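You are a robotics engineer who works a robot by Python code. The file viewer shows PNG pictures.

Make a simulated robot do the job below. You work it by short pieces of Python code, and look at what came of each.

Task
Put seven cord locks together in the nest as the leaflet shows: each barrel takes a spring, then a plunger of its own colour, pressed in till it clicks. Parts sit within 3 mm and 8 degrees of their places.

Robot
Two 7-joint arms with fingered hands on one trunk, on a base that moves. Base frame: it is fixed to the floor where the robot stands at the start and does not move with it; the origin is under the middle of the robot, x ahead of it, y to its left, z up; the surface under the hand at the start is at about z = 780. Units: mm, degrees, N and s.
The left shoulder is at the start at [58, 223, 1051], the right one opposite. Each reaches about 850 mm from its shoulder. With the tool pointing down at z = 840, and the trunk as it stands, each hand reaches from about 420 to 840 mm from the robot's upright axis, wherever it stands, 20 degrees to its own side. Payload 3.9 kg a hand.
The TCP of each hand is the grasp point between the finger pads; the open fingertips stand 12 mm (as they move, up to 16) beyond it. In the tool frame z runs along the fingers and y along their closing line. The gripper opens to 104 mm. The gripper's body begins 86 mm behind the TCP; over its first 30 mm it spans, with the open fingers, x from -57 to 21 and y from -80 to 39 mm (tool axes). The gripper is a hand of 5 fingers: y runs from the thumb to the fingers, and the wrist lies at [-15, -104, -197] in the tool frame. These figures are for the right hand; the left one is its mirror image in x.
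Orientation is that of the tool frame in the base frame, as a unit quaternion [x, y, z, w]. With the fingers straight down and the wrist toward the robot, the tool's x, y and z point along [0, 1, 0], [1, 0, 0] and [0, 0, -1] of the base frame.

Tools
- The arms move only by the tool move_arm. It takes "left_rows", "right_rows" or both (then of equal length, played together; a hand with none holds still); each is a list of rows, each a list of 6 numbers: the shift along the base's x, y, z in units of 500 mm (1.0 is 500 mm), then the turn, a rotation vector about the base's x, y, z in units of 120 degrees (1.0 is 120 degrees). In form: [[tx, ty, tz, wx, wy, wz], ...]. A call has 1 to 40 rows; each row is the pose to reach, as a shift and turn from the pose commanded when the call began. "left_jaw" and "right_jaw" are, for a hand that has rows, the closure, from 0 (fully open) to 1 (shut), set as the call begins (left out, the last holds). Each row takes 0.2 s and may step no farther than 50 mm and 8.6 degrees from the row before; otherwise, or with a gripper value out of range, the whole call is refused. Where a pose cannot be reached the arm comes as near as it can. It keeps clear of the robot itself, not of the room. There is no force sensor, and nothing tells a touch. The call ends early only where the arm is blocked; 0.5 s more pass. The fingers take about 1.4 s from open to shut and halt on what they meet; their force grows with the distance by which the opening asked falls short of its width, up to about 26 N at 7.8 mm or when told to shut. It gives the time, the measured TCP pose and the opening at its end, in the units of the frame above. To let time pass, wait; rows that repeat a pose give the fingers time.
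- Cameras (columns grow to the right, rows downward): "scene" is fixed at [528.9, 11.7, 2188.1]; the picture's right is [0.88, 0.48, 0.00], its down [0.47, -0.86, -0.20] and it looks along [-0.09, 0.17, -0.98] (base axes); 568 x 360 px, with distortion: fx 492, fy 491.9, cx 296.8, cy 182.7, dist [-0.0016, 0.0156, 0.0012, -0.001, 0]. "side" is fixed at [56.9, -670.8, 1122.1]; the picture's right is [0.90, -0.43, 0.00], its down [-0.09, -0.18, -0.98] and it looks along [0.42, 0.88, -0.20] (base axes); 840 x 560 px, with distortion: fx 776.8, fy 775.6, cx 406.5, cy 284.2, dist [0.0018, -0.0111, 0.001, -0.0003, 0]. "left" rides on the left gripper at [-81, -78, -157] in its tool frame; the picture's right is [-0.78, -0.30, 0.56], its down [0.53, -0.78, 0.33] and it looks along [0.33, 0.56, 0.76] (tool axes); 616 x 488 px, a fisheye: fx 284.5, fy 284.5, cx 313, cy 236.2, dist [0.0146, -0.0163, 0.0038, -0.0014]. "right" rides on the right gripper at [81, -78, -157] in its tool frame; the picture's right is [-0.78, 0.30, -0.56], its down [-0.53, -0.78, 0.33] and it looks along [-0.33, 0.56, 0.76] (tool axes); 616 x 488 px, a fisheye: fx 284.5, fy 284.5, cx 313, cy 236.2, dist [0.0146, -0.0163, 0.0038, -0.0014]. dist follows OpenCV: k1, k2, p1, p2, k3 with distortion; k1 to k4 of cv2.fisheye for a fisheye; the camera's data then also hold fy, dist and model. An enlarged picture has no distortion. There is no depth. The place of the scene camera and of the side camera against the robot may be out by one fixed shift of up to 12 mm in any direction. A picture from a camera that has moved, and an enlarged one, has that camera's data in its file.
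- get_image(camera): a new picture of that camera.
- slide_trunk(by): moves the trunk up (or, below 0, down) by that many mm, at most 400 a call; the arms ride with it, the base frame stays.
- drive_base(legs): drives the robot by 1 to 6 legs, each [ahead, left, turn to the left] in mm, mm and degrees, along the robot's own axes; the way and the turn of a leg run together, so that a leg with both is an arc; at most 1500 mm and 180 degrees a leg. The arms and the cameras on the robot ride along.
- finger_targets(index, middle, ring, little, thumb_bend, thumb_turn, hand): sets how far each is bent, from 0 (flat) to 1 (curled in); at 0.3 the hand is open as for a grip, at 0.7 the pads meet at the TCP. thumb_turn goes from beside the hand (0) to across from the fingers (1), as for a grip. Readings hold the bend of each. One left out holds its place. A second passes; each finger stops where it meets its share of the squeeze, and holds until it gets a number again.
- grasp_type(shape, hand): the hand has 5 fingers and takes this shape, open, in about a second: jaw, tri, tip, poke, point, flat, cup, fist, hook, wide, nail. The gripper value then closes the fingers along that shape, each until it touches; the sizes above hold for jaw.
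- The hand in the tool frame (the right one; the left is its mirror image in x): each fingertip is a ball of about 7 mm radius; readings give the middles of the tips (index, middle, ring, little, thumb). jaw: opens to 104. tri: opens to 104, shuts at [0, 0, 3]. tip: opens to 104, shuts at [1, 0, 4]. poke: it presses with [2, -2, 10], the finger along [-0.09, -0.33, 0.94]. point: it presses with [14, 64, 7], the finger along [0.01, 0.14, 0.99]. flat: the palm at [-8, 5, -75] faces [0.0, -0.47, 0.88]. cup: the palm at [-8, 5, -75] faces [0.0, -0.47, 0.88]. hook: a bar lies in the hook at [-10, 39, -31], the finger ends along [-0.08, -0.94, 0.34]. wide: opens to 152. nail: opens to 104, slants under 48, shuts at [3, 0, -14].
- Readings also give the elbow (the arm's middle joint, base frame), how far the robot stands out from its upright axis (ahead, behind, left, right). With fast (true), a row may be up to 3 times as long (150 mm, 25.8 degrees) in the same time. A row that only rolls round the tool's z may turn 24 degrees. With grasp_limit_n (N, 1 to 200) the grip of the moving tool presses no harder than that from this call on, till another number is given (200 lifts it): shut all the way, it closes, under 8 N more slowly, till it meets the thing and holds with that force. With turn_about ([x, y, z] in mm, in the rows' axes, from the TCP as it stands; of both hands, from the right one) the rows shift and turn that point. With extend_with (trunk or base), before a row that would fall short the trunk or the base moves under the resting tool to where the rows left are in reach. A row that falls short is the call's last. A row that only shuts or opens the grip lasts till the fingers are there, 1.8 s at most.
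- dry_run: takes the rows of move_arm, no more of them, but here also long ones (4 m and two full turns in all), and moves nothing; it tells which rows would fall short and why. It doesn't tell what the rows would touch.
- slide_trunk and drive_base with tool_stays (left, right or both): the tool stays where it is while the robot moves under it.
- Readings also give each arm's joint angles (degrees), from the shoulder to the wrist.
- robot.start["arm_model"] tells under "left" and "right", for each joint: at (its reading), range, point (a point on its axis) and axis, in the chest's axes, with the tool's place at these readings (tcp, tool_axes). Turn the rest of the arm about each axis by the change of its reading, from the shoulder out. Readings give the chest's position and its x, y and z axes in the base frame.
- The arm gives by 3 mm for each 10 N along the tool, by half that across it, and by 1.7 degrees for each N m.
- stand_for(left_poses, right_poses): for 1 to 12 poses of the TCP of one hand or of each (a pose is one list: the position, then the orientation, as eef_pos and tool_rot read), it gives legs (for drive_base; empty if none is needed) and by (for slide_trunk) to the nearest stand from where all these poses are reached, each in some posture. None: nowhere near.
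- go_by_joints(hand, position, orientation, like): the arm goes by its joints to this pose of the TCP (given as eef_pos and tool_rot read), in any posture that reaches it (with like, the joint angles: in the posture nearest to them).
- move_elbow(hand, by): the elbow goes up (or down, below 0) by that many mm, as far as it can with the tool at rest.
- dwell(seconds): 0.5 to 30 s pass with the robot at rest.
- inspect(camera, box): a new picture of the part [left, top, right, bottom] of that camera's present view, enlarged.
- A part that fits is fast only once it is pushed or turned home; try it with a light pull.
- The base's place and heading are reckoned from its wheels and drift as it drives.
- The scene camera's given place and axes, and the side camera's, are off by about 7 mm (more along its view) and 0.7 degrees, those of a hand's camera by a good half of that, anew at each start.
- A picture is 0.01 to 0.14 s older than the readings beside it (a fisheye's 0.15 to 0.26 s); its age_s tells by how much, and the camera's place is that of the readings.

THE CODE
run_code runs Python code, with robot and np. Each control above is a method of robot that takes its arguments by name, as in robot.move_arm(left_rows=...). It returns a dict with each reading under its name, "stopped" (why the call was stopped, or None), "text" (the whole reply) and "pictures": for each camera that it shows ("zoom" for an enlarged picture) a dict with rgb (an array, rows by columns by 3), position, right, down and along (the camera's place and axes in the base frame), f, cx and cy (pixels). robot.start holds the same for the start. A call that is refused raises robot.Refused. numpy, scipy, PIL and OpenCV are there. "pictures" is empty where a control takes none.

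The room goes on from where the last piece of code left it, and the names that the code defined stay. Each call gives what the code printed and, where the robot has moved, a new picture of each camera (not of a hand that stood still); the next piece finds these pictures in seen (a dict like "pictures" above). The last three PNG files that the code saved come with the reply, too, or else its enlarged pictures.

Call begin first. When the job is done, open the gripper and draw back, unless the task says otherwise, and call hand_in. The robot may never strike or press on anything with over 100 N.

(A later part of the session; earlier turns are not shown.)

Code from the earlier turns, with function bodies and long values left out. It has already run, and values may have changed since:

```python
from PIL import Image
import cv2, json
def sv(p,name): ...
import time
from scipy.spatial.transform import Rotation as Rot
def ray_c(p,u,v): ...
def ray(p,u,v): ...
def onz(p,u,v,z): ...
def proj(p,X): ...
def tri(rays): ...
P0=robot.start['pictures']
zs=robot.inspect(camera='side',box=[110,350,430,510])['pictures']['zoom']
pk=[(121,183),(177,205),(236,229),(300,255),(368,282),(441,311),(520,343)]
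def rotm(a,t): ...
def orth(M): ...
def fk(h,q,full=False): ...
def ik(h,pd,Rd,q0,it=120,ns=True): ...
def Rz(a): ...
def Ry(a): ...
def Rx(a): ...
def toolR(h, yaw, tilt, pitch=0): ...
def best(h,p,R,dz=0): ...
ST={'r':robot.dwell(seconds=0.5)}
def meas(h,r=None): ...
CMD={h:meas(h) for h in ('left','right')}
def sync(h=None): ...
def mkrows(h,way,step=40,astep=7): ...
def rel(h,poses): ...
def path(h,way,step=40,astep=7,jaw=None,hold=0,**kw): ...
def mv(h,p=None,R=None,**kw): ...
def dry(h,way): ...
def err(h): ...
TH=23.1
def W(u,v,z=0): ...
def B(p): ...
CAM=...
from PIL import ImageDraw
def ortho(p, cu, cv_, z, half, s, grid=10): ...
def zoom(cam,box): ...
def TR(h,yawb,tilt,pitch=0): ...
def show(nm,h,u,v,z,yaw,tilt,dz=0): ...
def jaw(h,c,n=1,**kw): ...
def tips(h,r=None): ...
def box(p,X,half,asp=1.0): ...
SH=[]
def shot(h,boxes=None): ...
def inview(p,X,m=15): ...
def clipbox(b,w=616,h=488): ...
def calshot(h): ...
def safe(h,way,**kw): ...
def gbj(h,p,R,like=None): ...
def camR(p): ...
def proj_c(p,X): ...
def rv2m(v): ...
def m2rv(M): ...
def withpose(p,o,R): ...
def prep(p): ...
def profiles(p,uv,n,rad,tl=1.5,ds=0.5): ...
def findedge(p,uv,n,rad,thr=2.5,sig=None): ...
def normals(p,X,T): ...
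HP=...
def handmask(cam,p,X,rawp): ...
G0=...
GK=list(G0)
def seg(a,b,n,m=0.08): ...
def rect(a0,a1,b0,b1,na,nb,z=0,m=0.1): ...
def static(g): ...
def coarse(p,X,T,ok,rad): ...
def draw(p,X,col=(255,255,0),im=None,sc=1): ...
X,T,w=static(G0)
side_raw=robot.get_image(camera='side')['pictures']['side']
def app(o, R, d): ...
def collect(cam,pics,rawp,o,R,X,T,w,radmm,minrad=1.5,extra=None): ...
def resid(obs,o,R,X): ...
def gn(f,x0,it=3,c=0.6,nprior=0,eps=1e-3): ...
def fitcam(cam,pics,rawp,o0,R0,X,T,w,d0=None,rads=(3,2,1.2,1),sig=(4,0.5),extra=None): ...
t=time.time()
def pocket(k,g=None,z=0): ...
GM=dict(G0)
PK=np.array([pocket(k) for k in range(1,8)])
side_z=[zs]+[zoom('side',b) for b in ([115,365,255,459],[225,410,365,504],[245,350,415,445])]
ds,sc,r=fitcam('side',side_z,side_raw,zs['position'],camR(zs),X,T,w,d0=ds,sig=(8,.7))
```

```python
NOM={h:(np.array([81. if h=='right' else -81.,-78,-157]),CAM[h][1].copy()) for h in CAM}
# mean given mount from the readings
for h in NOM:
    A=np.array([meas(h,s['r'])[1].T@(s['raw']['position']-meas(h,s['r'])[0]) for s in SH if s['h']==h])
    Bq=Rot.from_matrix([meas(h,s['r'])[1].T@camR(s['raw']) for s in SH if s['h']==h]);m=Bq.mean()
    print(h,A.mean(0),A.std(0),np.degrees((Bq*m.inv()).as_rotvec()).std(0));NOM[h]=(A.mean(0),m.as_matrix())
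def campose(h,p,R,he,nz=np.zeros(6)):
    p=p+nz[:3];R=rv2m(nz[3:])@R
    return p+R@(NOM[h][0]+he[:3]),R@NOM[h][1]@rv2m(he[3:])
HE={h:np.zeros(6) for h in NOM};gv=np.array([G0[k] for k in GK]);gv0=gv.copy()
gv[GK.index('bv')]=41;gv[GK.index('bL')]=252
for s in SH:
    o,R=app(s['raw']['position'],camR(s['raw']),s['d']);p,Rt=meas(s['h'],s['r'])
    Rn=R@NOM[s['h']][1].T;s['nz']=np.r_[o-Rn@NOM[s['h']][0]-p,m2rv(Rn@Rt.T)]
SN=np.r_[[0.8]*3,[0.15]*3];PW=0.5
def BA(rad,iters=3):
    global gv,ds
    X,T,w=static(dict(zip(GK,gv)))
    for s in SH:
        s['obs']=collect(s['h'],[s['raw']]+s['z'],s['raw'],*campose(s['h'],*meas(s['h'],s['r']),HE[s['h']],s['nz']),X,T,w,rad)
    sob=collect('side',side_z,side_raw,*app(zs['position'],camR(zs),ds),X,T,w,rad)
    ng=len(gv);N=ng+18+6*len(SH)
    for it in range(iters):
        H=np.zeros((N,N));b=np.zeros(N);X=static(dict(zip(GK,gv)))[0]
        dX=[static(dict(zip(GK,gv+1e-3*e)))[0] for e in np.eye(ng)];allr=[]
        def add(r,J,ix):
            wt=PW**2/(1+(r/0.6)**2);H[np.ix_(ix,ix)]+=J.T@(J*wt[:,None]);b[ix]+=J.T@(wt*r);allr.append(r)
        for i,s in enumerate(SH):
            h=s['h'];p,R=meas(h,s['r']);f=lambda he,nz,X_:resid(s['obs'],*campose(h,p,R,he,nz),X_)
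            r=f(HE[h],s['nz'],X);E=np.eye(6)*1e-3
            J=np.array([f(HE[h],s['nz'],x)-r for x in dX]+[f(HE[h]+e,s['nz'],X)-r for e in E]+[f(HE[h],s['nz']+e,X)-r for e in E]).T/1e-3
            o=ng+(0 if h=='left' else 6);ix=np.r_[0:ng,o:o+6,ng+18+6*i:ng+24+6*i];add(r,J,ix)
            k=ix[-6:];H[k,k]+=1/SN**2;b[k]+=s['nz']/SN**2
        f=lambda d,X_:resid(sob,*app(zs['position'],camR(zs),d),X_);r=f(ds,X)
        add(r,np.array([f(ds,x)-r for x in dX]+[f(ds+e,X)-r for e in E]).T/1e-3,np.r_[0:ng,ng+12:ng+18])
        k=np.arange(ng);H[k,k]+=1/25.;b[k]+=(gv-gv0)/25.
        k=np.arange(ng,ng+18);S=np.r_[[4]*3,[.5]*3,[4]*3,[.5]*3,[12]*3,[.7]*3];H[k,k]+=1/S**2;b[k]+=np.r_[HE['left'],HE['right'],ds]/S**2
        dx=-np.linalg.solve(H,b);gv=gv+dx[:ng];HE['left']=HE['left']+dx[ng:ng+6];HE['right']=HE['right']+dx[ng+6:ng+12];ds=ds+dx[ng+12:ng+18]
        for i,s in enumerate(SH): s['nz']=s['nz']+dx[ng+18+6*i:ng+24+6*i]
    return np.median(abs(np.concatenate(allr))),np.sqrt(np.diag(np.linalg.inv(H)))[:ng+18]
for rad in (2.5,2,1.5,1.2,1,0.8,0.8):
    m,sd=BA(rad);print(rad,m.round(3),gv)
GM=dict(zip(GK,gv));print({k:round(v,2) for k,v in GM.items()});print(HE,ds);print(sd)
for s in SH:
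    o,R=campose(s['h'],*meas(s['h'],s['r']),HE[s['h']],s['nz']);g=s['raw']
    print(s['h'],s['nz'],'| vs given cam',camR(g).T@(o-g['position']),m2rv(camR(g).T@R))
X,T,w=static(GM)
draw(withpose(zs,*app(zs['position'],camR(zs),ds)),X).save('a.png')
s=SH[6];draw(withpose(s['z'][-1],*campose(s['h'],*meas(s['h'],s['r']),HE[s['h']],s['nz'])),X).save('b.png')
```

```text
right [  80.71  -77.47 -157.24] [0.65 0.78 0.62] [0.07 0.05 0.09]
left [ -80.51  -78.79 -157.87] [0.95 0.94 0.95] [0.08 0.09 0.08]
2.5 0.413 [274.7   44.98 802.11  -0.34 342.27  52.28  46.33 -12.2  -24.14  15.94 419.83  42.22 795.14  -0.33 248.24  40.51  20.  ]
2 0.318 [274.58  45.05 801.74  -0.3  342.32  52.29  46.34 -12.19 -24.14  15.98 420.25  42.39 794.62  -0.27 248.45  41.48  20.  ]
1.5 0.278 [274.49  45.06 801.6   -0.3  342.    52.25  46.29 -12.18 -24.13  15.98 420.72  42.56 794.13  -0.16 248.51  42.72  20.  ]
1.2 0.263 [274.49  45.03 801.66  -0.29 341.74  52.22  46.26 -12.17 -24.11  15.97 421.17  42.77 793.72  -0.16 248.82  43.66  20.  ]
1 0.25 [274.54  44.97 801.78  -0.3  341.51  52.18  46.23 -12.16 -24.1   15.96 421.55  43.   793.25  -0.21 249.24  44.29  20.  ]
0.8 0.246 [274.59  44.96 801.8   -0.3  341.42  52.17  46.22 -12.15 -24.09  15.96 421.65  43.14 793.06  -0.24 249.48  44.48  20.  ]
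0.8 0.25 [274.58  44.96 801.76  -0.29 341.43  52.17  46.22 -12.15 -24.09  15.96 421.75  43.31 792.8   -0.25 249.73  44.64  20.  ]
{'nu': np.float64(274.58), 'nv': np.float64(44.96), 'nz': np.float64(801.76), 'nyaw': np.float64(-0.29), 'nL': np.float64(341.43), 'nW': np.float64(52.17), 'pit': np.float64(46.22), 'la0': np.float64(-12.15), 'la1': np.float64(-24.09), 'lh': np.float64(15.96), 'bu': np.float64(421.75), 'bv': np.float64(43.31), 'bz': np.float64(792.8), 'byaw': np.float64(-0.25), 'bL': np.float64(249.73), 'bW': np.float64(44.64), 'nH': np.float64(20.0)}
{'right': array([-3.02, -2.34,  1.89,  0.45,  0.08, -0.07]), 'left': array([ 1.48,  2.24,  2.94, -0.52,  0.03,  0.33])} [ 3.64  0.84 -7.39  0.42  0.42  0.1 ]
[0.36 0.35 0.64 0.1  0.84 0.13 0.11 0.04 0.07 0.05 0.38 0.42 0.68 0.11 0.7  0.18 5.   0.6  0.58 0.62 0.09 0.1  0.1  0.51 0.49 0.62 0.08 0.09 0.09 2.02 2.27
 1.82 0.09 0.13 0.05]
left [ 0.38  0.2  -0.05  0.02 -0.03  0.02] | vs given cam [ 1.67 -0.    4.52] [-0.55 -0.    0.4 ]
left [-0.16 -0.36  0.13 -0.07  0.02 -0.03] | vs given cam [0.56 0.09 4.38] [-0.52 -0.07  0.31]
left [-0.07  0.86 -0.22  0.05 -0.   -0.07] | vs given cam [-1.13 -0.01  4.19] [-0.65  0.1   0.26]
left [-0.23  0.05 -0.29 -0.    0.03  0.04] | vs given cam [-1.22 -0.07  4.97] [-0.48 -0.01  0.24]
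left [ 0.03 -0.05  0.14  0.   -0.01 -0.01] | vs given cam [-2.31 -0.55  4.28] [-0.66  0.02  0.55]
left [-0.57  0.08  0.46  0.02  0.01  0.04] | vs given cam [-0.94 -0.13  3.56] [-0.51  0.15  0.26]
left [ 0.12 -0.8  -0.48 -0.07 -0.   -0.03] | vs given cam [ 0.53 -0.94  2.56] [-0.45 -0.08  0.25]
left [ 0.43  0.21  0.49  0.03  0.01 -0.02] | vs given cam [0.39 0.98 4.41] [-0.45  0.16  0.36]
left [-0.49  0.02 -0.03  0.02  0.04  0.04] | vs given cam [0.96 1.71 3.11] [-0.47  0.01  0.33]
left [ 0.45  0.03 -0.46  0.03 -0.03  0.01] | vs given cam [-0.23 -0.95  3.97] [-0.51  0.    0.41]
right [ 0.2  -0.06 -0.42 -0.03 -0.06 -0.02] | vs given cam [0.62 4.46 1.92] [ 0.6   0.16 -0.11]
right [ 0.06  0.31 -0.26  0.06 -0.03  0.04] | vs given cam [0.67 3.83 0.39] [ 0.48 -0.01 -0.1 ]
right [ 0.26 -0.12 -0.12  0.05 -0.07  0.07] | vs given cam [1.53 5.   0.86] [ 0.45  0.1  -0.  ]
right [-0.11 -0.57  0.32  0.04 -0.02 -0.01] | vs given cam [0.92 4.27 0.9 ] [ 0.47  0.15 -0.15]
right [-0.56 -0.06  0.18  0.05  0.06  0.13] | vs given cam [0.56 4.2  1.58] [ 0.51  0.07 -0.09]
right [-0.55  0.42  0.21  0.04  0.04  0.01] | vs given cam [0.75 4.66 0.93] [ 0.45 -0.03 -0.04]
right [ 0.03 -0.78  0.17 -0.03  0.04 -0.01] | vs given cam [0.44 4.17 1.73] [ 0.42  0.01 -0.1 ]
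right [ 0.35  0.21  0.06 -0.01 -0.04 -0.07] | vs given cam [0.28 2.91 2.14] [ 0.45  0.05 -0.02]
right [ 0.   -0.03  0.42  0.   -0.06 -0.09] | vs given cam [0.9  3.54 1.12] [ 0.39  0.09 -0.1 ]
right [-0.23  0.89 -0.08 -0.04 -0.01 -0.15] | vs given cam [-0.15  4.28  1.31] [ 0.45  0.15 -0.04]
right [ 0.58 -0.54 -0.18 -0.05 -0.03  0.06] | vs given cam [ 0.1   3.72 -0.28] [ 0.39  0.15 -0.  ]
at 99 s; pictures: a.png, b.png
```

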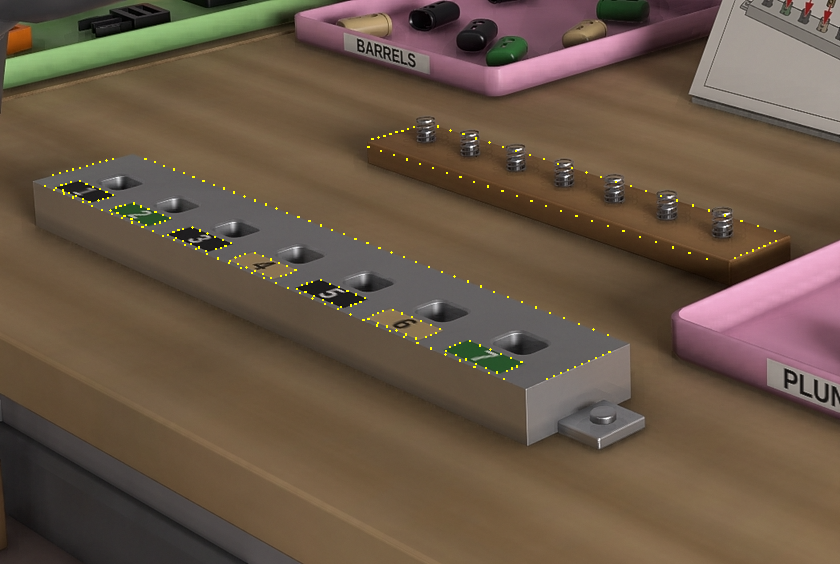

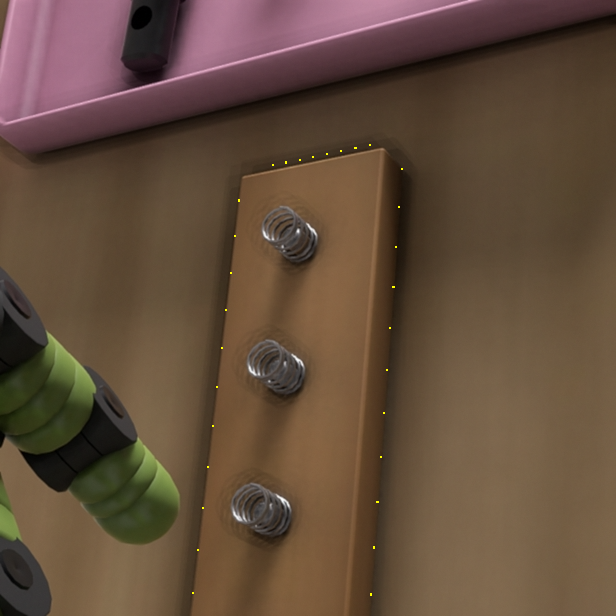

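```python
_static=static
def static(g):
    X,T,w=_static(g);k=w==1;return X[k],T[k],w[k]
SN=np.r_[[0.45]*3,[0.07]*3]
for rad in (1.2,1,0.8,0.6,0.6):
    m,sd=BA(rad);print(rad,m.round(3),gv[:10])
GM=dict(zip(GK,gv));print(HE,ds);print(sd)
print(np.array([s['nz'] for s in SH]).std(0))
SIDE=app(zs['position'],camR(zs),ds)
def cal(s,p): return withpose(p,*campose(s['h'],*meas(s['h'],s['r']),HE[s['h']],s['nz']))
def calside(p): return withpose(p,*SIDE)
def ray(p,u,v): return np.array(p['position'],float), camR(p)@ray_c(p,u,v)
# springs: close views
zA=calside(zoom('side',[255,355,335,409]));zB=calside(zoom('side',[330,380,410,434]));sv(zA,'a.png');sv(zB,'b.png')
s=SH[6];ortho(cal(s,s['z'][-1]),421,-30,793,50,9,10).save('c.png')
```

```text
1.2 0.274 [274.54  44.95 801.94  -0.28 341.    52.11  46.16 -12.14 -24.06  15.93]
1 0.275 [274.53  44.95 801.93  -0.28 340.99  52.11  46.16 -12.14 -24.06  15.93]
0.8 0.272 [274.53  44.95 801.93  -0.28 341.01  52.11  46.16 -12.14 -24.06  15.93]
0.6 0.27 [274.53  44.95 801.92  -0.28 341.02  52.11  46.16 -12.14 -24.07  15.93]
0.6 0.271 [274.53  44.95 801.92  -0.28 341.02  52.11  46.16 -12.14 -24.07  15.93]
{'right': array([-3.07, -2.08,  2.05,  0.44,  0.04, -0.07]), 'left': array([ 1.31,  2.49,  2.9 , -0.56,  0.05,  0.35])} [ 4.21  2.14 -9.08  0.52  0.38  0.04]
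[0.23 0.22 0.44 0.07 0.54 0.09 0.07 0.04 0.05 0.04 5.   5.   5.   5.   5.   5.   5.   0.53 0.41 0.4  0.07 0.09 0.07 0.46 0.33 0.39 0.06 0.08 0.07 2.25 1.94
 2.59 0.13 0.14 0.06]
[0.31 0.37 0.2  0.02 0.02 0.05]
at 99 s; pictures: a.png, b.png, c.png
```

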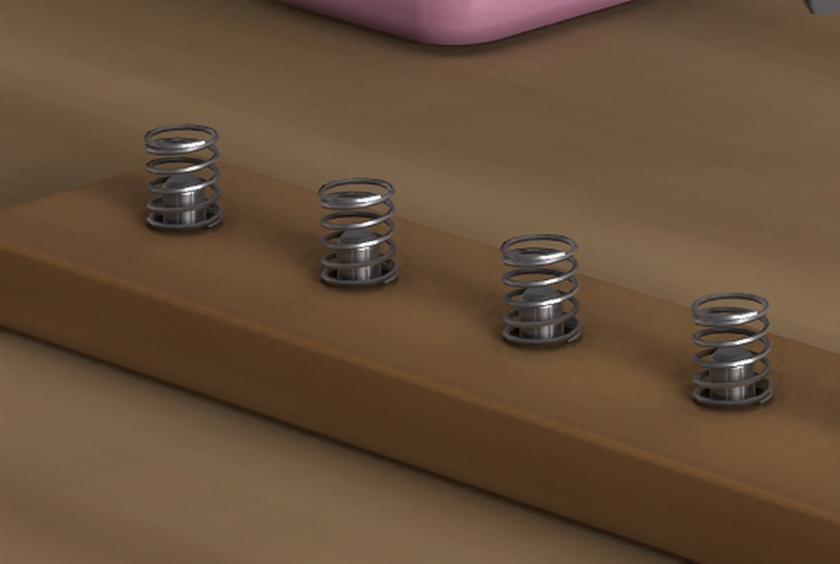

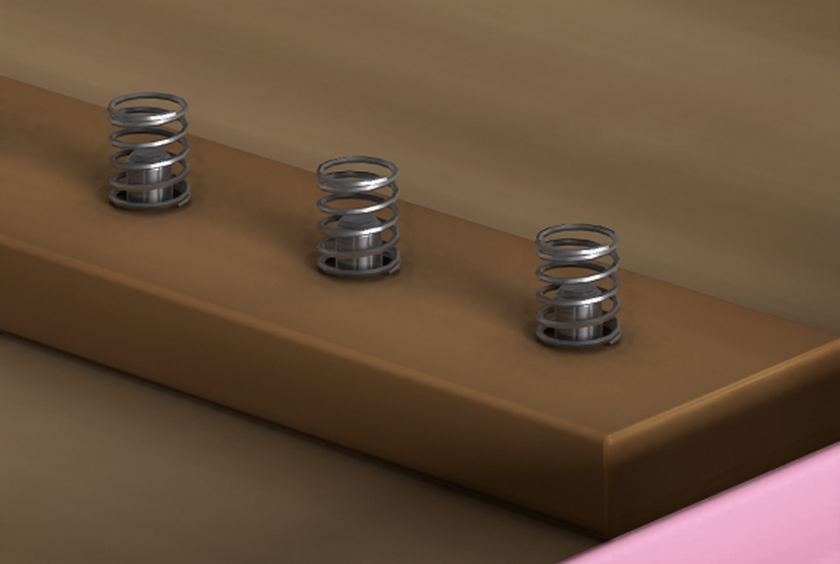

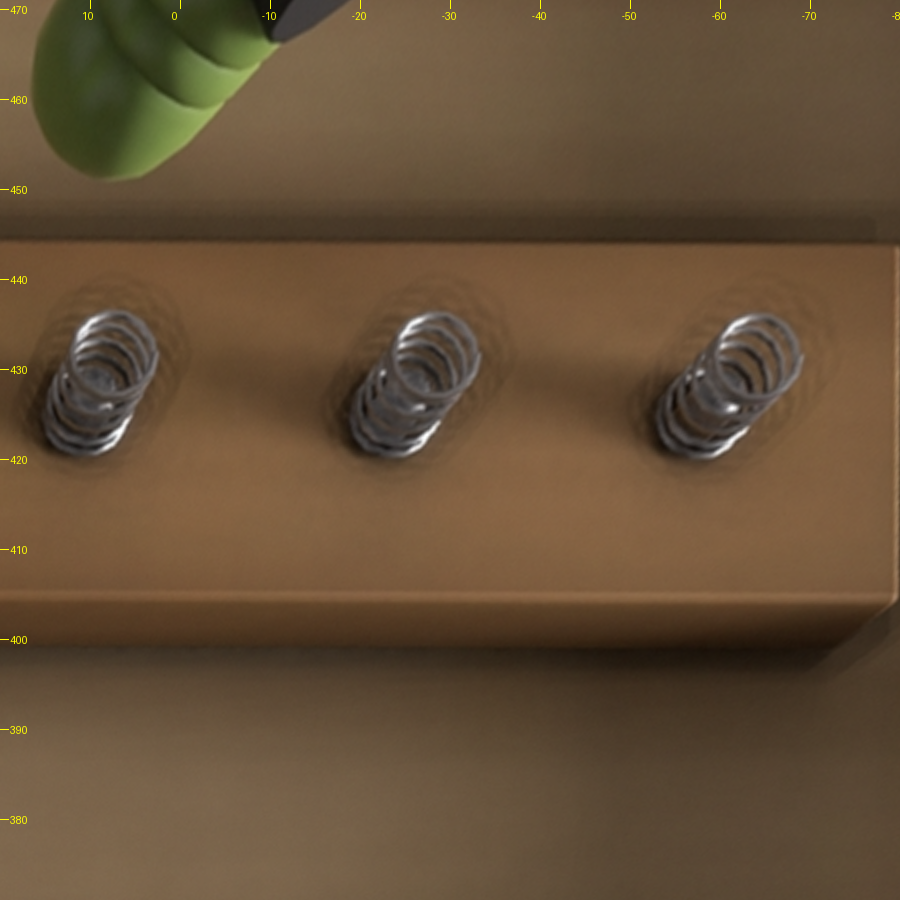

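```python
po=cal(SH[6],SH[6]['z'][-1])
def oray(p,cu,cv_,z,half,s,px,py):
    X=W(cu+half-(py+.5)/s,cv_+half-(px+.5)/s,z);d=X-p['position'];return p['position'],d/np.linalg.norm(d)
for nm,a,b in [('7t',(578,238),(757,358)),('7b',(579,334),(698,416)),('6t',(358,170),(436,356)),('6b',(359,264),(392,414)),('5t',(148,106),(114,354)),('5b',(149,197),(87,412)),('corner',(609,437),(897,598))]:
    X,e=tri([ray(zB,*a),oray(po,421,-30,793,50,9,*b)]);print(nm,B(X),e)
def onvert(p,u,v,X):
    o,d=ray(p,u,v);t=((X-o)[:2]@d[:2])/(d[:2]@d[:2]);return o+t*d
zc=calside(zoom('side',[295,445,365,495]));sv(zc,'a.png')
Xc=Rz(TH+GM['nyaw'])@np.array([-GM['nW']/2,-GM['nL']/2,0])+W(GM['nu'],GM['nv'],GM['nz']);print(proj(zc,[Xc,Xc-[0,0,20],Xc-[0,0,22]]))
print(B(onvert(zB,607,538,W(404.5,-79.5,793))))
# pocket outline
s=SH[-1];ortho(cal(s,s['z'][1]),*B(pocket(7))[:2],GM['nz'],16,25,2).save('b.png');print(B(pocket(7)),B(cal(s,s['z'][1])['position']))
zd=calside(zoom('side',[285,435,330,465]));sv(zd,'c.png');print(proj(zd,pocket(7)))
```

```text
7t [424.67 -57.85 804.07] [0.25, 0.25]
7b [424.95 -57.8  792.84] [0.13, 0.13]
6t [424.83 -23.74 804.11] [0.23, 0.23]
6b [425.07 -23.69 792.9 ] [0.06, 0.06]
5t [425.04  10.42 804.03] [0.18, 0.18]
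5b [425.1   10.31 793.05] [0.03, 0.03]
corner [405.06 -80.36 792.24] [0.18, 0.18]
[[196.24 285.73]
 [201.82 509.98]
 [202.38 532.27]]
[405.1  -80.16 780.78]
[273.86 -93.53 801.92] [ 226.16 -103.62 1053.29]
[[430.38 323.01]]
at 99 s; pictures: a.png, b.png, c.png
```

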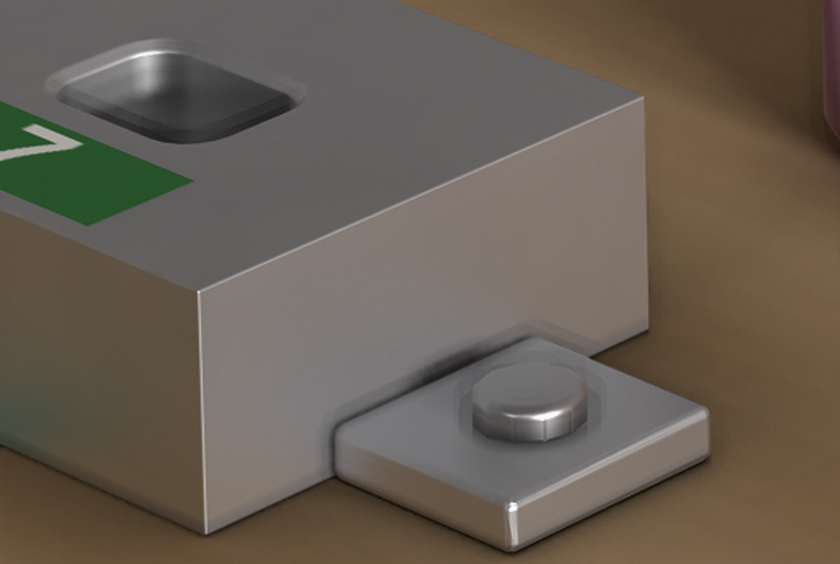

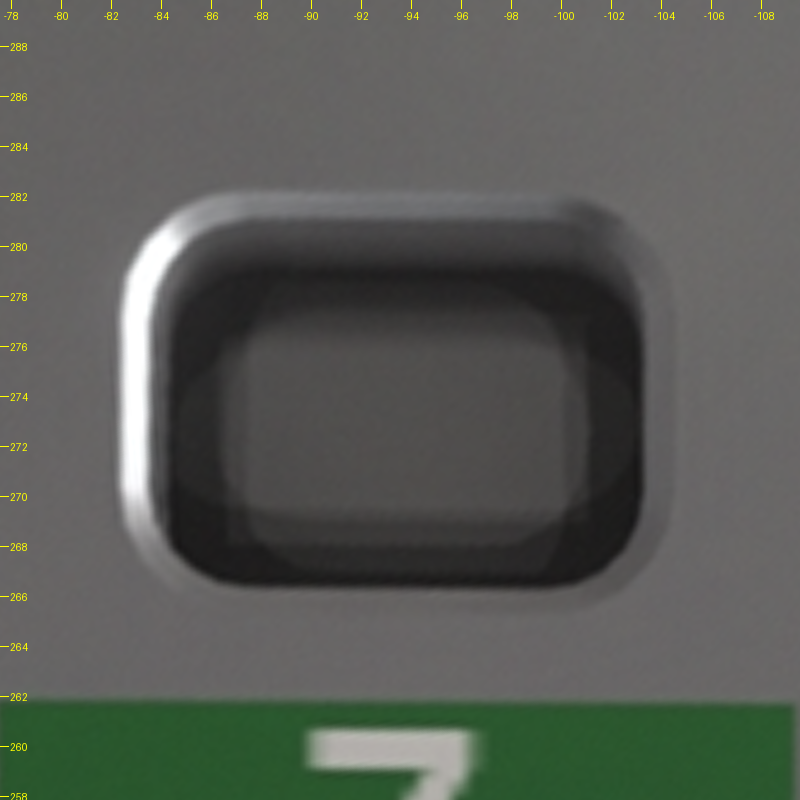

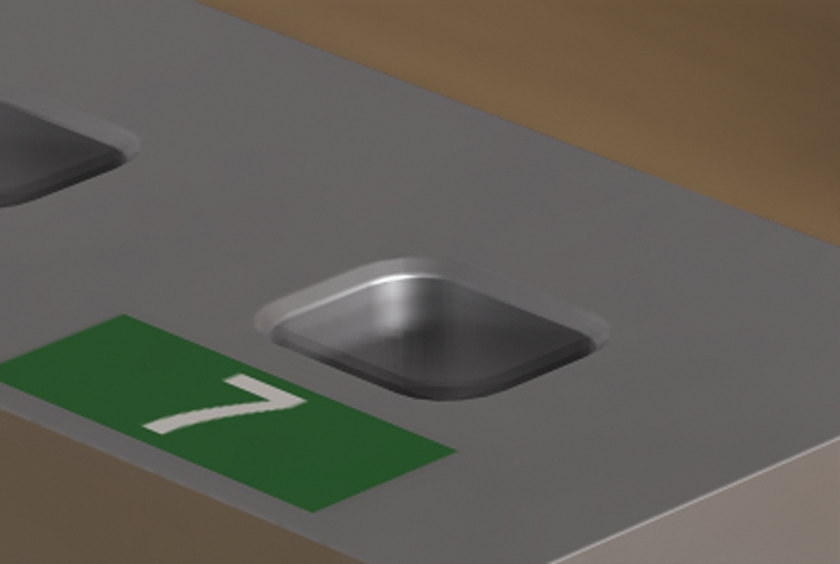

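```python
X,T,w=static(GM)
def shiftfit(cam,p,rawp,X,T,w,rad=0.8):
    sh=np.zeros(2)
    for _ in range(3):
        q=dict(p);q['cx']=p['cx']+sh[0];q['cy']=p['cy']+sh[1]
        b=collect(cam,[q],rawp,p['position'],camR(p),X,T,w,rad)[0]
        sh=sh+gn(lambda x:np.sum((proj(q,X[b['idx']])+x-b['m'])*b['n'],1),np.zeros(2),c=1)
    return sh
for b in ([110,350,430,510],[180,380,390,520],[225,410,365,504],[255,425,360,495],[275,435,355,489],[275,440,335,480]):
    p=calside(zoom('side',b));k=p['f']/776.8;sh=shiftfit('side',p,None,X,T,w);print(b,p['rgb'].shape,round(k,2),p['cx'],p['cy'],sh,sh/k)
print('raw',shiftfit('side',calside(side_raw),None,X,T,w))
s=SH[-1];ST['r']=robot.dwell(seconds=0.5)
g=cal(s,robot.get_image(camera='right')['pictures']['right']);print('raw',shiftfit('right',g,g,X,T,w))
for hf in (120,80,60,45,35):
    p=cal(s,zoom('right',box(g,pocket(6)+W(-8,-15),hf)));k=p['f']/284.5;sh=shiftfit('right',p,g,X,T,w);print(hf,round(k,2),sh,sh/k)
Image.new('RGB',(8,8)).save('a.png')
```

```text
[110, 350, 430, 510] (564, 840, 3) 2.63 778.3 -101.1 [-0.42 -0.2 ] [-0.16 -0.08]
[180, 380, 390, 520] (564, 840, 3) 4.0 905.8 -381.6 [-0.23 -0.06] [-0.06 -0.01]
[225, 410, 365, 504] (564, 840, 3) 6.0 1088.1 -755.3 [0.17 0.18] [0.03 0.03]
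[255, 425, 360, 495] (564, 840, 3) 8.01 1211.7 -1126.4 [0.66 0.8 ] [0.08 0.1 ]
[275, 435, 355, 489] (564, 840, 3) 10.44 1374.4 -1575.2 [1.18 1.31] [0.11 0.13]
[275, 440, 335, 480] (564, 840, 3) 14.01 1840.2 -2181.2 [2.06 2.03] [0.15 0.14]
raw [-0.46 -0.34]
raw [-0.69  0.27]
120 1.42 [-0.13  0.08] [-0.09  0.06]
80 2.56 [-0.11  0.21] [-0.04  0.08]
60 3.6 [0.04 0.48] [0.01 0.13]
45 4.93 [0.34 0.43] [0.07 0.09]
35 6.42 [ 0.52 -1.39] [ 0.08 -0.22]
at 100 s; pictures: scene, side, a.png
```

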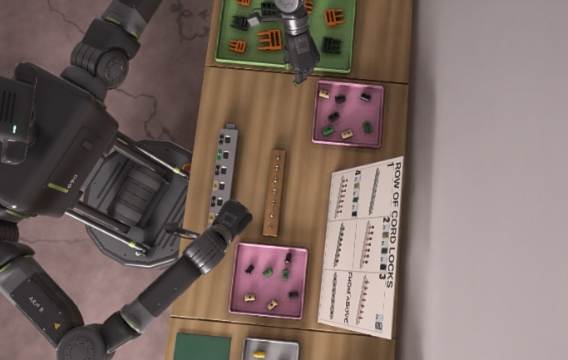

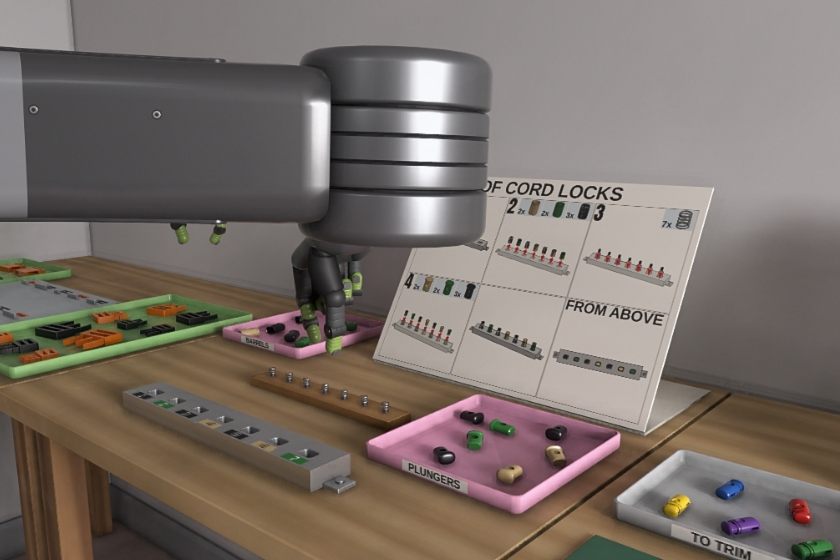

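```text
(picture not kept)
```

```python
def fixc(p):
    if 'fixed' not in p:
        d=(0.5,0.5) if 'dist' in p else (0.9,0.8);p['cx']-=d[0];p['cy']-=d[1];p['fixed']=1
    return p
for s in SH:
    for p in [s['raw']]+s['z']: fixc(p)
for p in side_z: fixc(p)
for rad in (0.8,0.6): m,sd=BA(rad)
GM=dict(zip(GK,gv));SIDE=app(zs['position'],camR(zs),ds);print(m,gv[:10],HE,ds);SX,STn,Sw=static(GM)
def zoom(cam,b): return fixc(robot.inspect(camera=cam,box=[int(round(x)) for x in b])['pictures']['zoom'])
def rest(t=0.6):
    ST['r']=r=robot.dwell(seconds=t)
    for h in ('left','right'):
        e,a=err(h)
        if np.linalg.norm(e)>6 or np.linalg.norm(a)>1.0: print('! off',h,e,a)
    return r
def hcam(h): return campose(h,*meas(h),HE[h])
RAW={h:fixc({k:v for k,v in P0[h].items() if k not in('R','F')}) for h in ('left','right','side')}
def view(cam):  # calibrated raw camera model at the present reading
    return withpose(RAW[cam],*(SIDE if cam=='side' else hcam(cam)))
def look(cam,X,mm):
    # enlarged, calibrated picture of +-mm about X
    g=view(cam);d=np.linalg.norm(X-g['position']);hf=max(g['f']*mm/d,14)
    b=clipbox(box(g,X,hf,1.49 if cam=='side' else 1),*g['rgb'].shape[1::-1])
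    p=withpose(zoom(cam,b),g['position'],g['R']);p['cam']=cam;p['tcp']=meas('left');return p
rest();sync('right')
safe('right',[(W(300,-260,980),TR('right',60,0))])
safe('left',[(W(590,270,900),TR('left',-60,-5))]);r=rest();print(r['left_joint angles'],r['left_elbow'])
A1=look('left',W(560,290,790),85);A2=look('left',W(546,351,790),28);sv(A1,'a.png');print(B(A1['position']))
ortho(A2,546,345,795,24,18,2).save('b.png')
A3=look('side',W(546,351,790),18);sv(A3,'c.png')
```

```text
0.24464427966026983 [274.45  44.84 801.97  -0.28 340.91  52.13  46.15 -12.14 -24.07  15.92] {'right': array([-2.84, -2.06,  2.13,  0.46,  0.01, -0.06]), 'left': array([ 1.55,  2.69,  2.67, -0.52,  0.07,  0.32])} [ 4.26  2.35 -9.54  0.55  0.36  0.03]
! off right [-0.88  3.52  0.7 ] [ 0.27 -1.6  -0.46]
[59.9, 54.7, -26.2, 59.7, 84.8, -84.2, -43.8] [88.4, 494.6, 1018.9]
[ 496.71  305.05 1062.11]
at 104 s; pictures: scene, right, left, side, a.png, b.png, c.png
```

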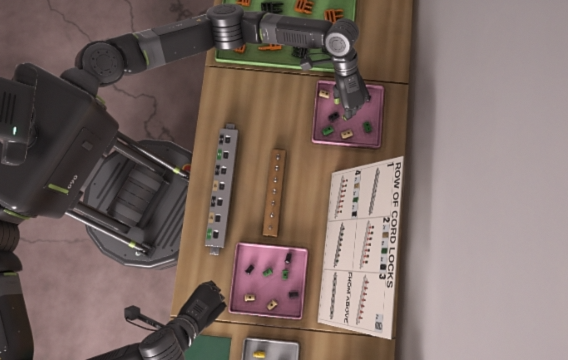

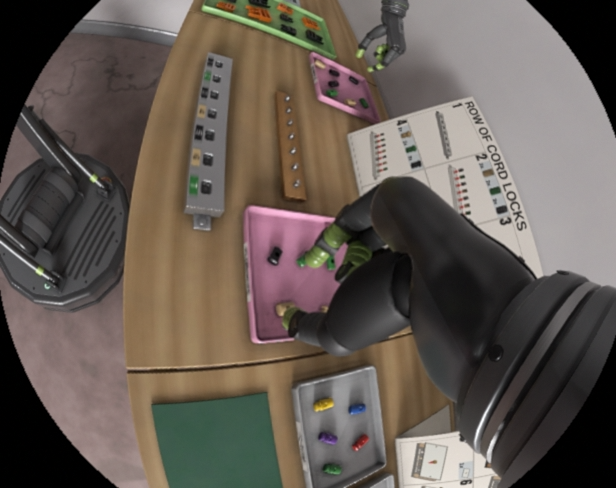

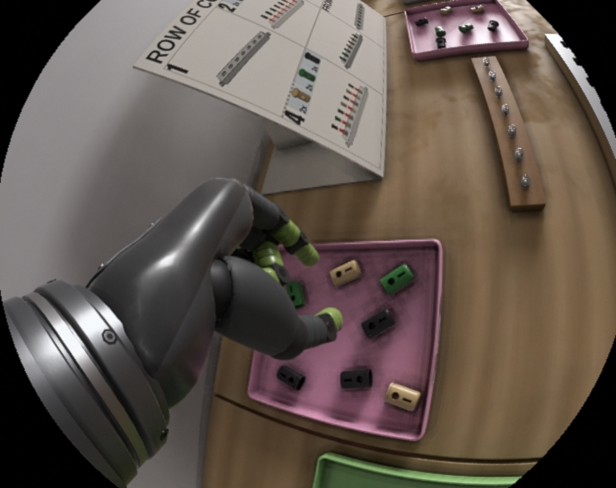

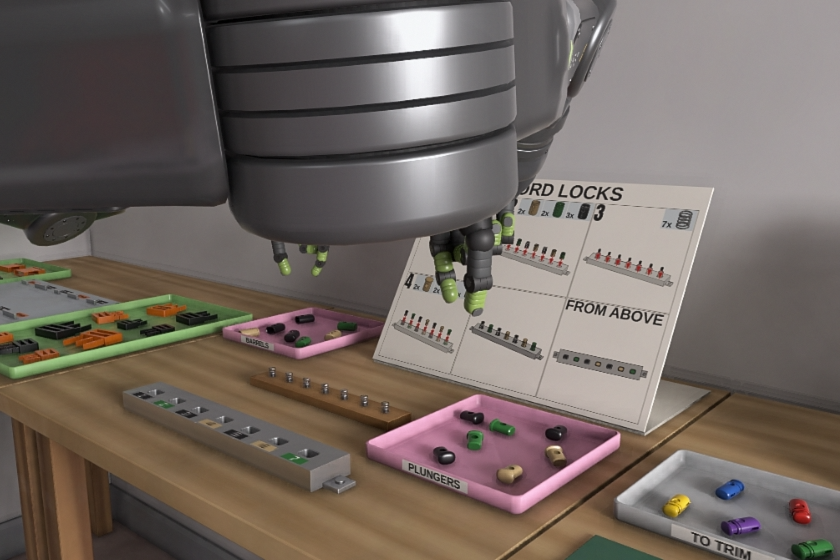

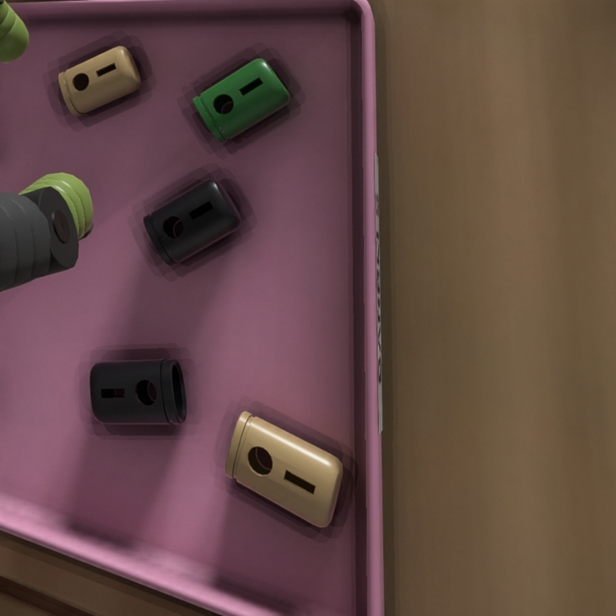

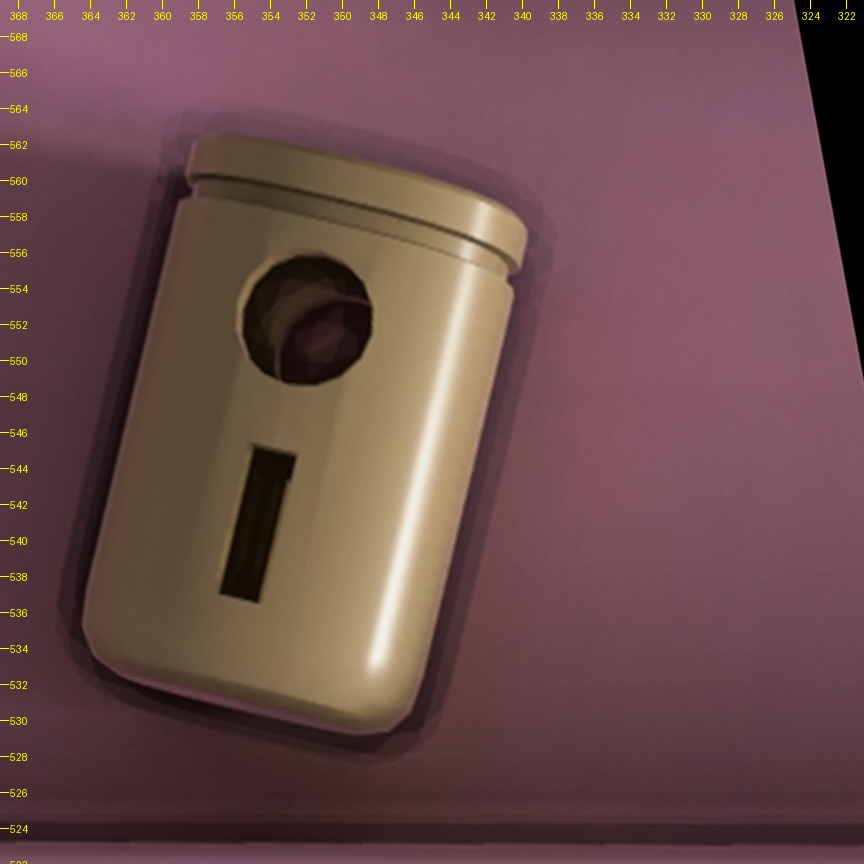

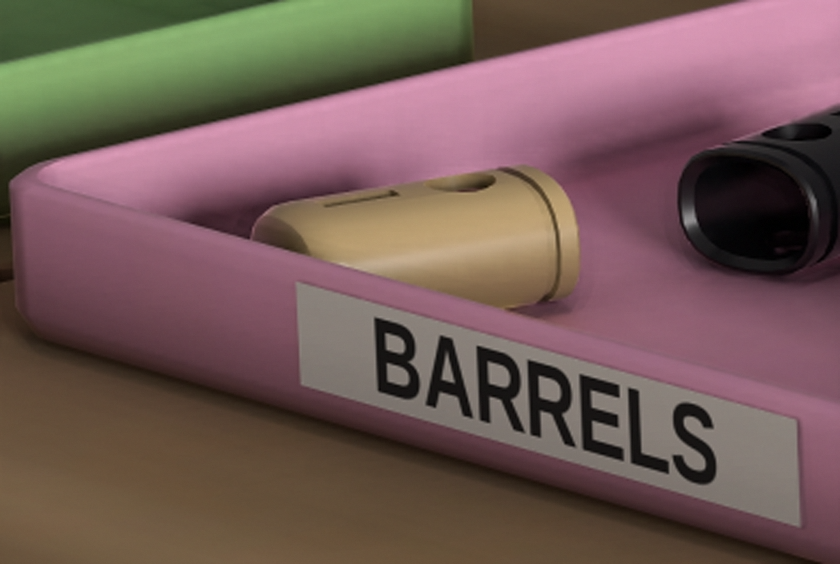

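```python
from scipy.spatial import ConvexHull
ANG=np.linspace(0,2*np.pi,72,endpoint=False)
def sring(a,b,n,z,ang=ANG):
    c,s=np.cos(ang),np.sin(ang);r=(abs(c/a)**n+abs(s/b)**n)**(-1/n);return np.c_[r*c,r*s,np.full(len(ang),z)]
def looptan(P):
    T=np.roll(P,-1,0)-np.roll(P,1,0);return T/np.linalg.norm(T,axis=1)[:,None]
def hullpts(V,c,stepmm=1.0):
    d=V.mean(0)-c;d/=np.linalg.norm(d);e1=np.cross(d,[0.31,0.52,0.79]);e1/=np.linalg.norm(e1);e2=np.cross(d,e1)
    Q=V-c;D=np.linalg.norm(V.mean(0)-c);uv=np.c_[Q@e1,Q@e2]/(Q@d)[:,None]*D
    h=ConvexHull(uv).vertices;h=np.r_[h,h[0]];L=np.r_[0,np.cumsum(np.linalg.norm(np.diff(uv[h],axis=0),axis=1))]
    s=np.arange(0,L[-1],stepmm);f=lambda s:np.array([np.interp(s%L[-1],L,V[h,k]) for k in range(3)]).T
    X=f(s);T=f(s+0.3)-f(s-0.3);T-=np.outer(T@d,d);return X,T/np.linalg.norm(T,axis=1)[:,None]
def inhull(V,c,X,margin=0.0):
    d=V.mean(0)-c;D=np.linalg.norm(d);d/=D;e1=np.cross(d,[0.31,0.52,0.79]);e1/=np.linalg.norm(e1);e2=np.cross(d,e1)
    g=lambda P:np.c_[(P-c)@e1,(P-c)@e2]/((P-c)@d)[:,None]*D
    E=ConvexHull(g(V)).equations;return (g(X)@E[:,:2].T+E[:,2]).max(1)<margin
def facepts(xz,a,b,n,sg):
    y=sg*b*(1-abs(xz[:,0]/a)**n)**(1/n);P=np.c_[xz[:,0],y,xz[:,1]]
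    N=np.c_[np.sign(P[:,0])*abs(P[:,0]/a)**(n-1)/a,sg*abs(y/b)**(n-1)/b,0*y];return P,N/np.linalg.norm(N,axis=1)[:,None]
def facing(P,N,c):
    v=c-P;return np.sum(v*N,1)/np.linalg.norm(v,axis=1)
BD=dict(a=9.5,b=7.0,n=2.6,L=30.,r=3.,hz=22.,hr=3.6,s0=6.,s1=14.4,sw=1.2,wall=1.8)
def barrelV(D):
    V=[sring(D['a']-D['r']*(1-np.sin(t)),D['b']-D['r']*(1-np.sin(t)),D['n'],D['r']*(1-np.cos(t))) for t in np.linspace(0,np.pi/2,5)]
    return np.vstack(V+[sring(D['a'],D['b'],D['n'],D['L']-0.3),sring(D['a']-0.25,D['b']-0.25,D['n'],D['L'])])
def barrel(c,D=None):
    D=D or BD;X,T=hullpts(barrelV(D),c);k=abs(X[:,2]-(D['L']-2.8))>1.2;Xs=[X[k]];Ts=[T[k]];sg=np.sign(c[1])
    an=np.linspace(0,2*np.pi,20,endpoint=False)
    P,N=facepts(np.c_[D['hr']*np.cos(an),D['hz']+D['hr']*np.sin(an)],D['a'],D['b'],D['n'],sg);k=facing(P,N,c)>0.3;Xs.append(P[k]);Ts.append(looptan(P)[k])
    a,t=rect(-D['sw'],D['sw'],D['s0'],D['s1'],2,6,m=0.2);P,N=facepts(a[:,:2],D['a'],D['b'],D['n'],sg);k=facing(P,N,c)>0.35;Xs.append(P[k]);Ts.append(t[:,[0,2,1]][k])
    if (c[2]-D['L'])/np.linalg.norm(c)>0.25:
        P=sring(D['a']-D['wall'],D['b']-D['wall'],D['n'],D['L']-0.5,ANG[::2]);Xs.append(P);Ts.append(looptan(P))
    return np.vstack(Xs),np.vstack(Ts)
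def segdist(o,X,A,Bb):
    # distance of the sight lines o->X (up to just before X) from segment A-B
    t=np.linspace(0,1,12);P=A+np.outer(t,Bb-A);d=X-o;L=np.linalg.norm(d,axis=1);d=d/L[:,None]
    s=np.clip((P-o)@d.T,0,(L-1.5)[None,:]);return np.linalg.norm(o+s[...,None]*d[None]-P[:,None,:],axis=2).min(0)
def fingercaps(r=None,h='left'):
    r=r or ST['r'];p,R=meas(h,r);a,b=tips(h,r);m=1 if h=='left' else -1
    C=[(a,a+[0,11,-17],7.3),(a+[0,11,-17],np.array([-3.*m,48,-36]),9),(b,b+[0,-11,-21],8),(b+[0,-11,-21],np.array([-4.*m,-42,-50]),10),(np.array([-4.*m,-42,-50]),np.array([-5.*m,-40,-85]),13),
       (np.array([10.*m,8,-22]),np.array([10.*m,34,-23]),8),(np.array([27.*m,8,-29]),np.array([27.*m,33,-28]),8),(np.array([42.*m,8,-38]),np.array([42.*m,28,-36]),8)]
    return [(p+R@A,p+R@Bb,rr) for A,Bb,rr in C]
def unocc(o,X,caps):
    ok=np.ones(len(X),bool)
    for A,Bb,rr in caps: ok&=segdist(o,X,A,Bb)>rr
    return ok
def partobs(pics,model,p,R,rad,zmin=None,occ=None):
    obs=[]
    for q in pics:
        Xl,Tl=model(R.T@(q['position']-p));X=Xl@R.T+p;ok=inview(q,X,6)&unocc(q['position'],X,q.get('caps',[]))
        if zmin is not None: ok&=X[:,2]>zmin
        if occ is not None: ok&=occ(q,X)
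        if ok.sum()<5: continue
        Xl=Xl[ok];uv,n,L=normals(q,X[ok],Tl[ok]@R.T);k=q['f']/np.linalg.norm(p-q['position'])
        d,good,g=findedge(q,uv,n,np.ceil(max(2,rad*k)),thr=1.0)
        obs.append(dict(p=q,Xl=Xl[good],n=n[good],m=(uv+n*d[:,None])[good],k=k,g=g[good],N=ok.sum()))
    return obs
def presid(obs,p,R): return np.concatenate([np.sum((proj(b['p'],b['Xl']@R.T+p)-b['m'])*b['n'],1)/b['k'] for b in obs])
def papp(p,R,d,c=15.):
    R2=rv2m(W(*d[3:]))@R;return p+R[:,2]*c+W(*d[:3])-R2[:,2]*c,R2
def fitpart(pics,model,p,R,sig=(3,3,3,5,5,5),rads=(2,1.2,0.7,0.4,0.4),d0=None,zmin=None,occ=None):
    d=np.zeros(6) if d0 is None else np.array(d0,float);S=np.array(sig,float)
    for rd in rads:
        obs=partobs(pics,model,*papp(p,R,d),rd,zmin,occ)
        if not obs: return p,R,0,None
        d=gn(lambda x:np.r_[presid(obs,*papp(p,R,x))/0.3,x/S],d,it=3,c=max(0.12,rd/3)/0.3,nprior=6)
    p2,R2=papp(p,R,d);r=presid(obs,p2,R2);g=np.concatenate([b['g'] for b in obs]);N=sum(b['N'] for b in obs)
    return p2,R2,float(np.sum(np.sqrt(np.minimum(g,12)/12)/(1+(r/0.15)**2))/N),obs
def fitmulti(pics,model,p,R,starts,**kw):
    return max((fitpart(pics,model,p,R,d0=d,**kw) for d in starts),key=lambda o:o[2])
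def lying(u,v,hd,z,L=30.):
    ax=W(np.cos(np.radians(hd)),np.sin(np.radians(hd)));y=np.array([0,0,1.]);return W(u,v,z)-ax*L/2,np.c_[np.cross(y,ax),y,ax]
def overlay(pics,model,p,R,name='a.png',H=440,mm=None,extra=None):
    out=[]
    for q in pics:
        Xl,_=model(R.T@(q['position']-p));X=Xl@R.T+p;ok=unocc(q['position'],X,q.get('caps',[]))
        g=q['rgb'] if q.get('gam',1)==1 else (255*(q['rgb']/255.)**q['gam']).astype(np.uint8)
        sc=H/g.shape[0];I=Image.fromarray(g).resize((int(g.shape[1]*sc),H),Image.BICUBIC)
        draw(q,X[ok],im=I,sc=sc)
        if extra is not None: draw(q,extra,col=(0,255,255),im=I,sc=sc)
        w_=I.size[0];out.append(np.array(I)[:,max(0,(w_-H)//2):max(0,(w_-H)//2)+H])
    Image.fromarray(np.hstack(out)).save(name)
BP={'b3':(622,230,26),'b4':(594,341,190),'b5':(579,282,35),'b6':(564,236,35),'b7':(546,351,-13),'b1':(671,352,166),'b2':(682,257,113)}
BF={};PIC={}
for k in ('b3','b4','b5','b6','b7'):
    u,v,hd=BP[k];PIC[k]=[look('left',W(u,v,789),28),look('side',W(u,v,789),22)]
    p,R=lying(u,v,hd,789.5)
    st=[[a,b,0,0,0,0] for a in (-3,0,3) for b in (-3,0,3)]
    p,R,sc,_=fitmulti(PIC[k][:1],barrel,p,R,st,sig=(5,5,0.1,1,1,8))
    p,R,sc2,obs=fitpart(PIC[k],barrel,p,R,sig=(2,2,2,2,2,3),rads=(1.5,1,.6,.4));BF[k]=(p,R)
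    print(k,B(p+15*R[:,2]),np.degrees(np.arctan2(*B(R[:,2])[1::-1])).round(1),B(R[:,1]),round(sc,2),round(sc2,2))
overlay(PIC['b3'],barrel,*BF['b3'],'a.png');overlay(PIC['b4'],barrel,*BF['b4'],'b.png');overlay(PIC['b7'],barrel,*BF['b7'],'c.png')
```

```text
b3 [620.49 233.55 789.8 ] 26.6 [-0.04 -0.02  1.  ] 0.66 0.44
b4 [594.54 342.33 790.12] -167.2 [-0.02 -0.04  1.  ] 0.51 0.37
b5 [578.5  284.46 790.4 ] 35.0 [-0.01  0.01  1.  ] 0.58 0.49
b6 [563.25 239.96 790.22] 35.0 [-0.02  0.    1.  ] 0.61 0.47
b7 [546.2  353.21 789.64] -13.3 [-0.01 -0.02  1.  ] 0.59 0.42
at 104 s; pictures: a.png, b.png, c.png
```

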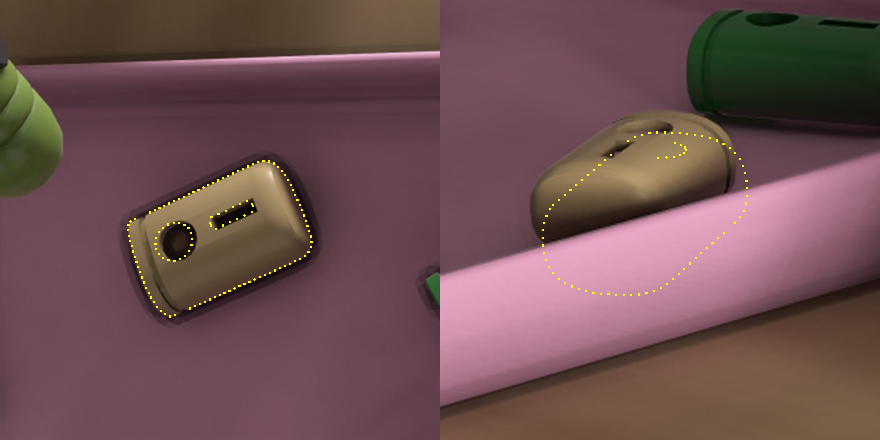

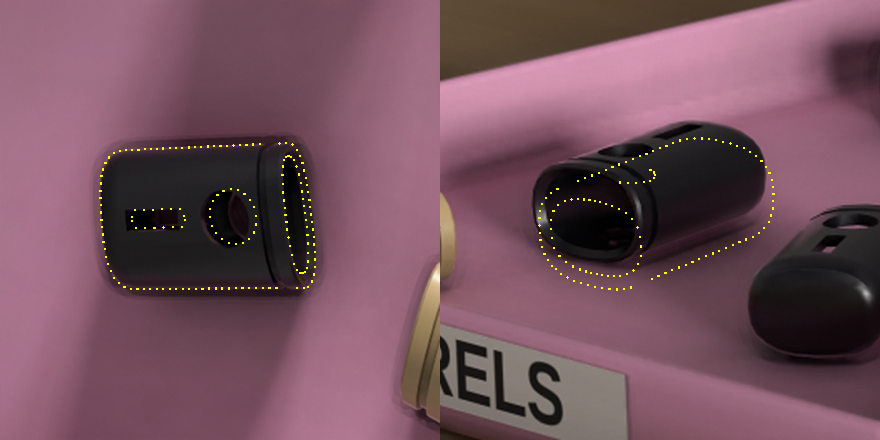

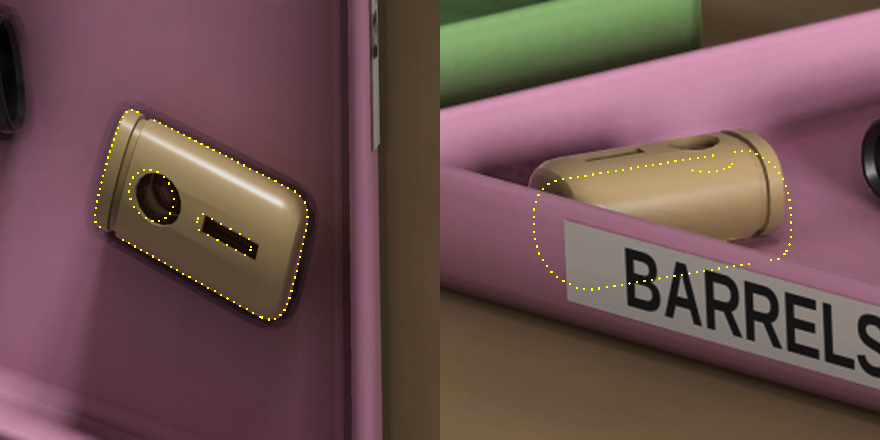

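```python
for (u,v,z,y,t) in [(640,330,860,-100,35),(600,360,880,-10,-10)]:
    if safe('left',[(W(u,v,z),TR('left',y,t))]):
        r=rest();print(r['left_joint angles'],r['left_elbow'])
        for k in BF:
            c=BF[k][0]+15*BF[k][1][:,2];g=view('left')
            if inview(g,c,30)[0] and handmask('left',g,c[None],g)[0] and np.hypot(*(proj(g,c)[0]-[313,236]))<200:
                q=look('left',c,26);q['caps']=fingercaps();PIC[k].append(q)
BD.update(hz=21.5,s0=5.2,s1=14.)
for k in BF:
    pics=[q for q in PIC[k] if q['cam']=='left']
    p,R,sc,_=fitmulti(pics,barrel,*BF[k],[[0,0,dz,0,0,0] for dz in (0,1,2,3)],sig=(3,3,3,2,2,3),rads=(1.5,1,.6,.4));BF[k]=(p,R)
    print(k,len(pics),B(p+15*R[:,2]),np.degrees(np.arctan2(*B(R[:,2])[1::-1])).round(1),B(R[:,1]),round(sc,2))
overlay(PIC['b3'],barrel,*BF['b3'],'a.png',H=380);overlay(PIC['b4'],barrel,*BF['b4'],'b.png',H=380);overlay(PIC['b6'],barrel,*BF['b6'],'c.png',H=380)
```

```text
[50.7, 55.5, -16.8, 50.6, 94.1, -76.2, -114.9] [62.4, 499.4, 998.8]
[38.8, 68.8, -19.7, 75.4, 73.2, -62.4, 9.1] [2.4, 535.9, 1029.4]
b3 3 [620.07 233.73 790.73] 25.7 [-0.   -0.01  1.  ] 0.53
b4 3 [594.92 342.14 789.63] -167.8 [ 0.01 -0.    1.  ] 0.55
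b5 3 [578.53 284.39 790.21] 34.7 [ 0.02 -0.04  1.  ] 0.55
b6 3 [563.29 239.86 790.37] 33.5 [0.01 0.01 1.  ] 0.48
b7 3 [546.14 353.11 789.88] -13.5 [-0.   -0.02  1.  ] 0.55
at 111 s; pictures: scene, left, side, a.png, b.png, c.png
```

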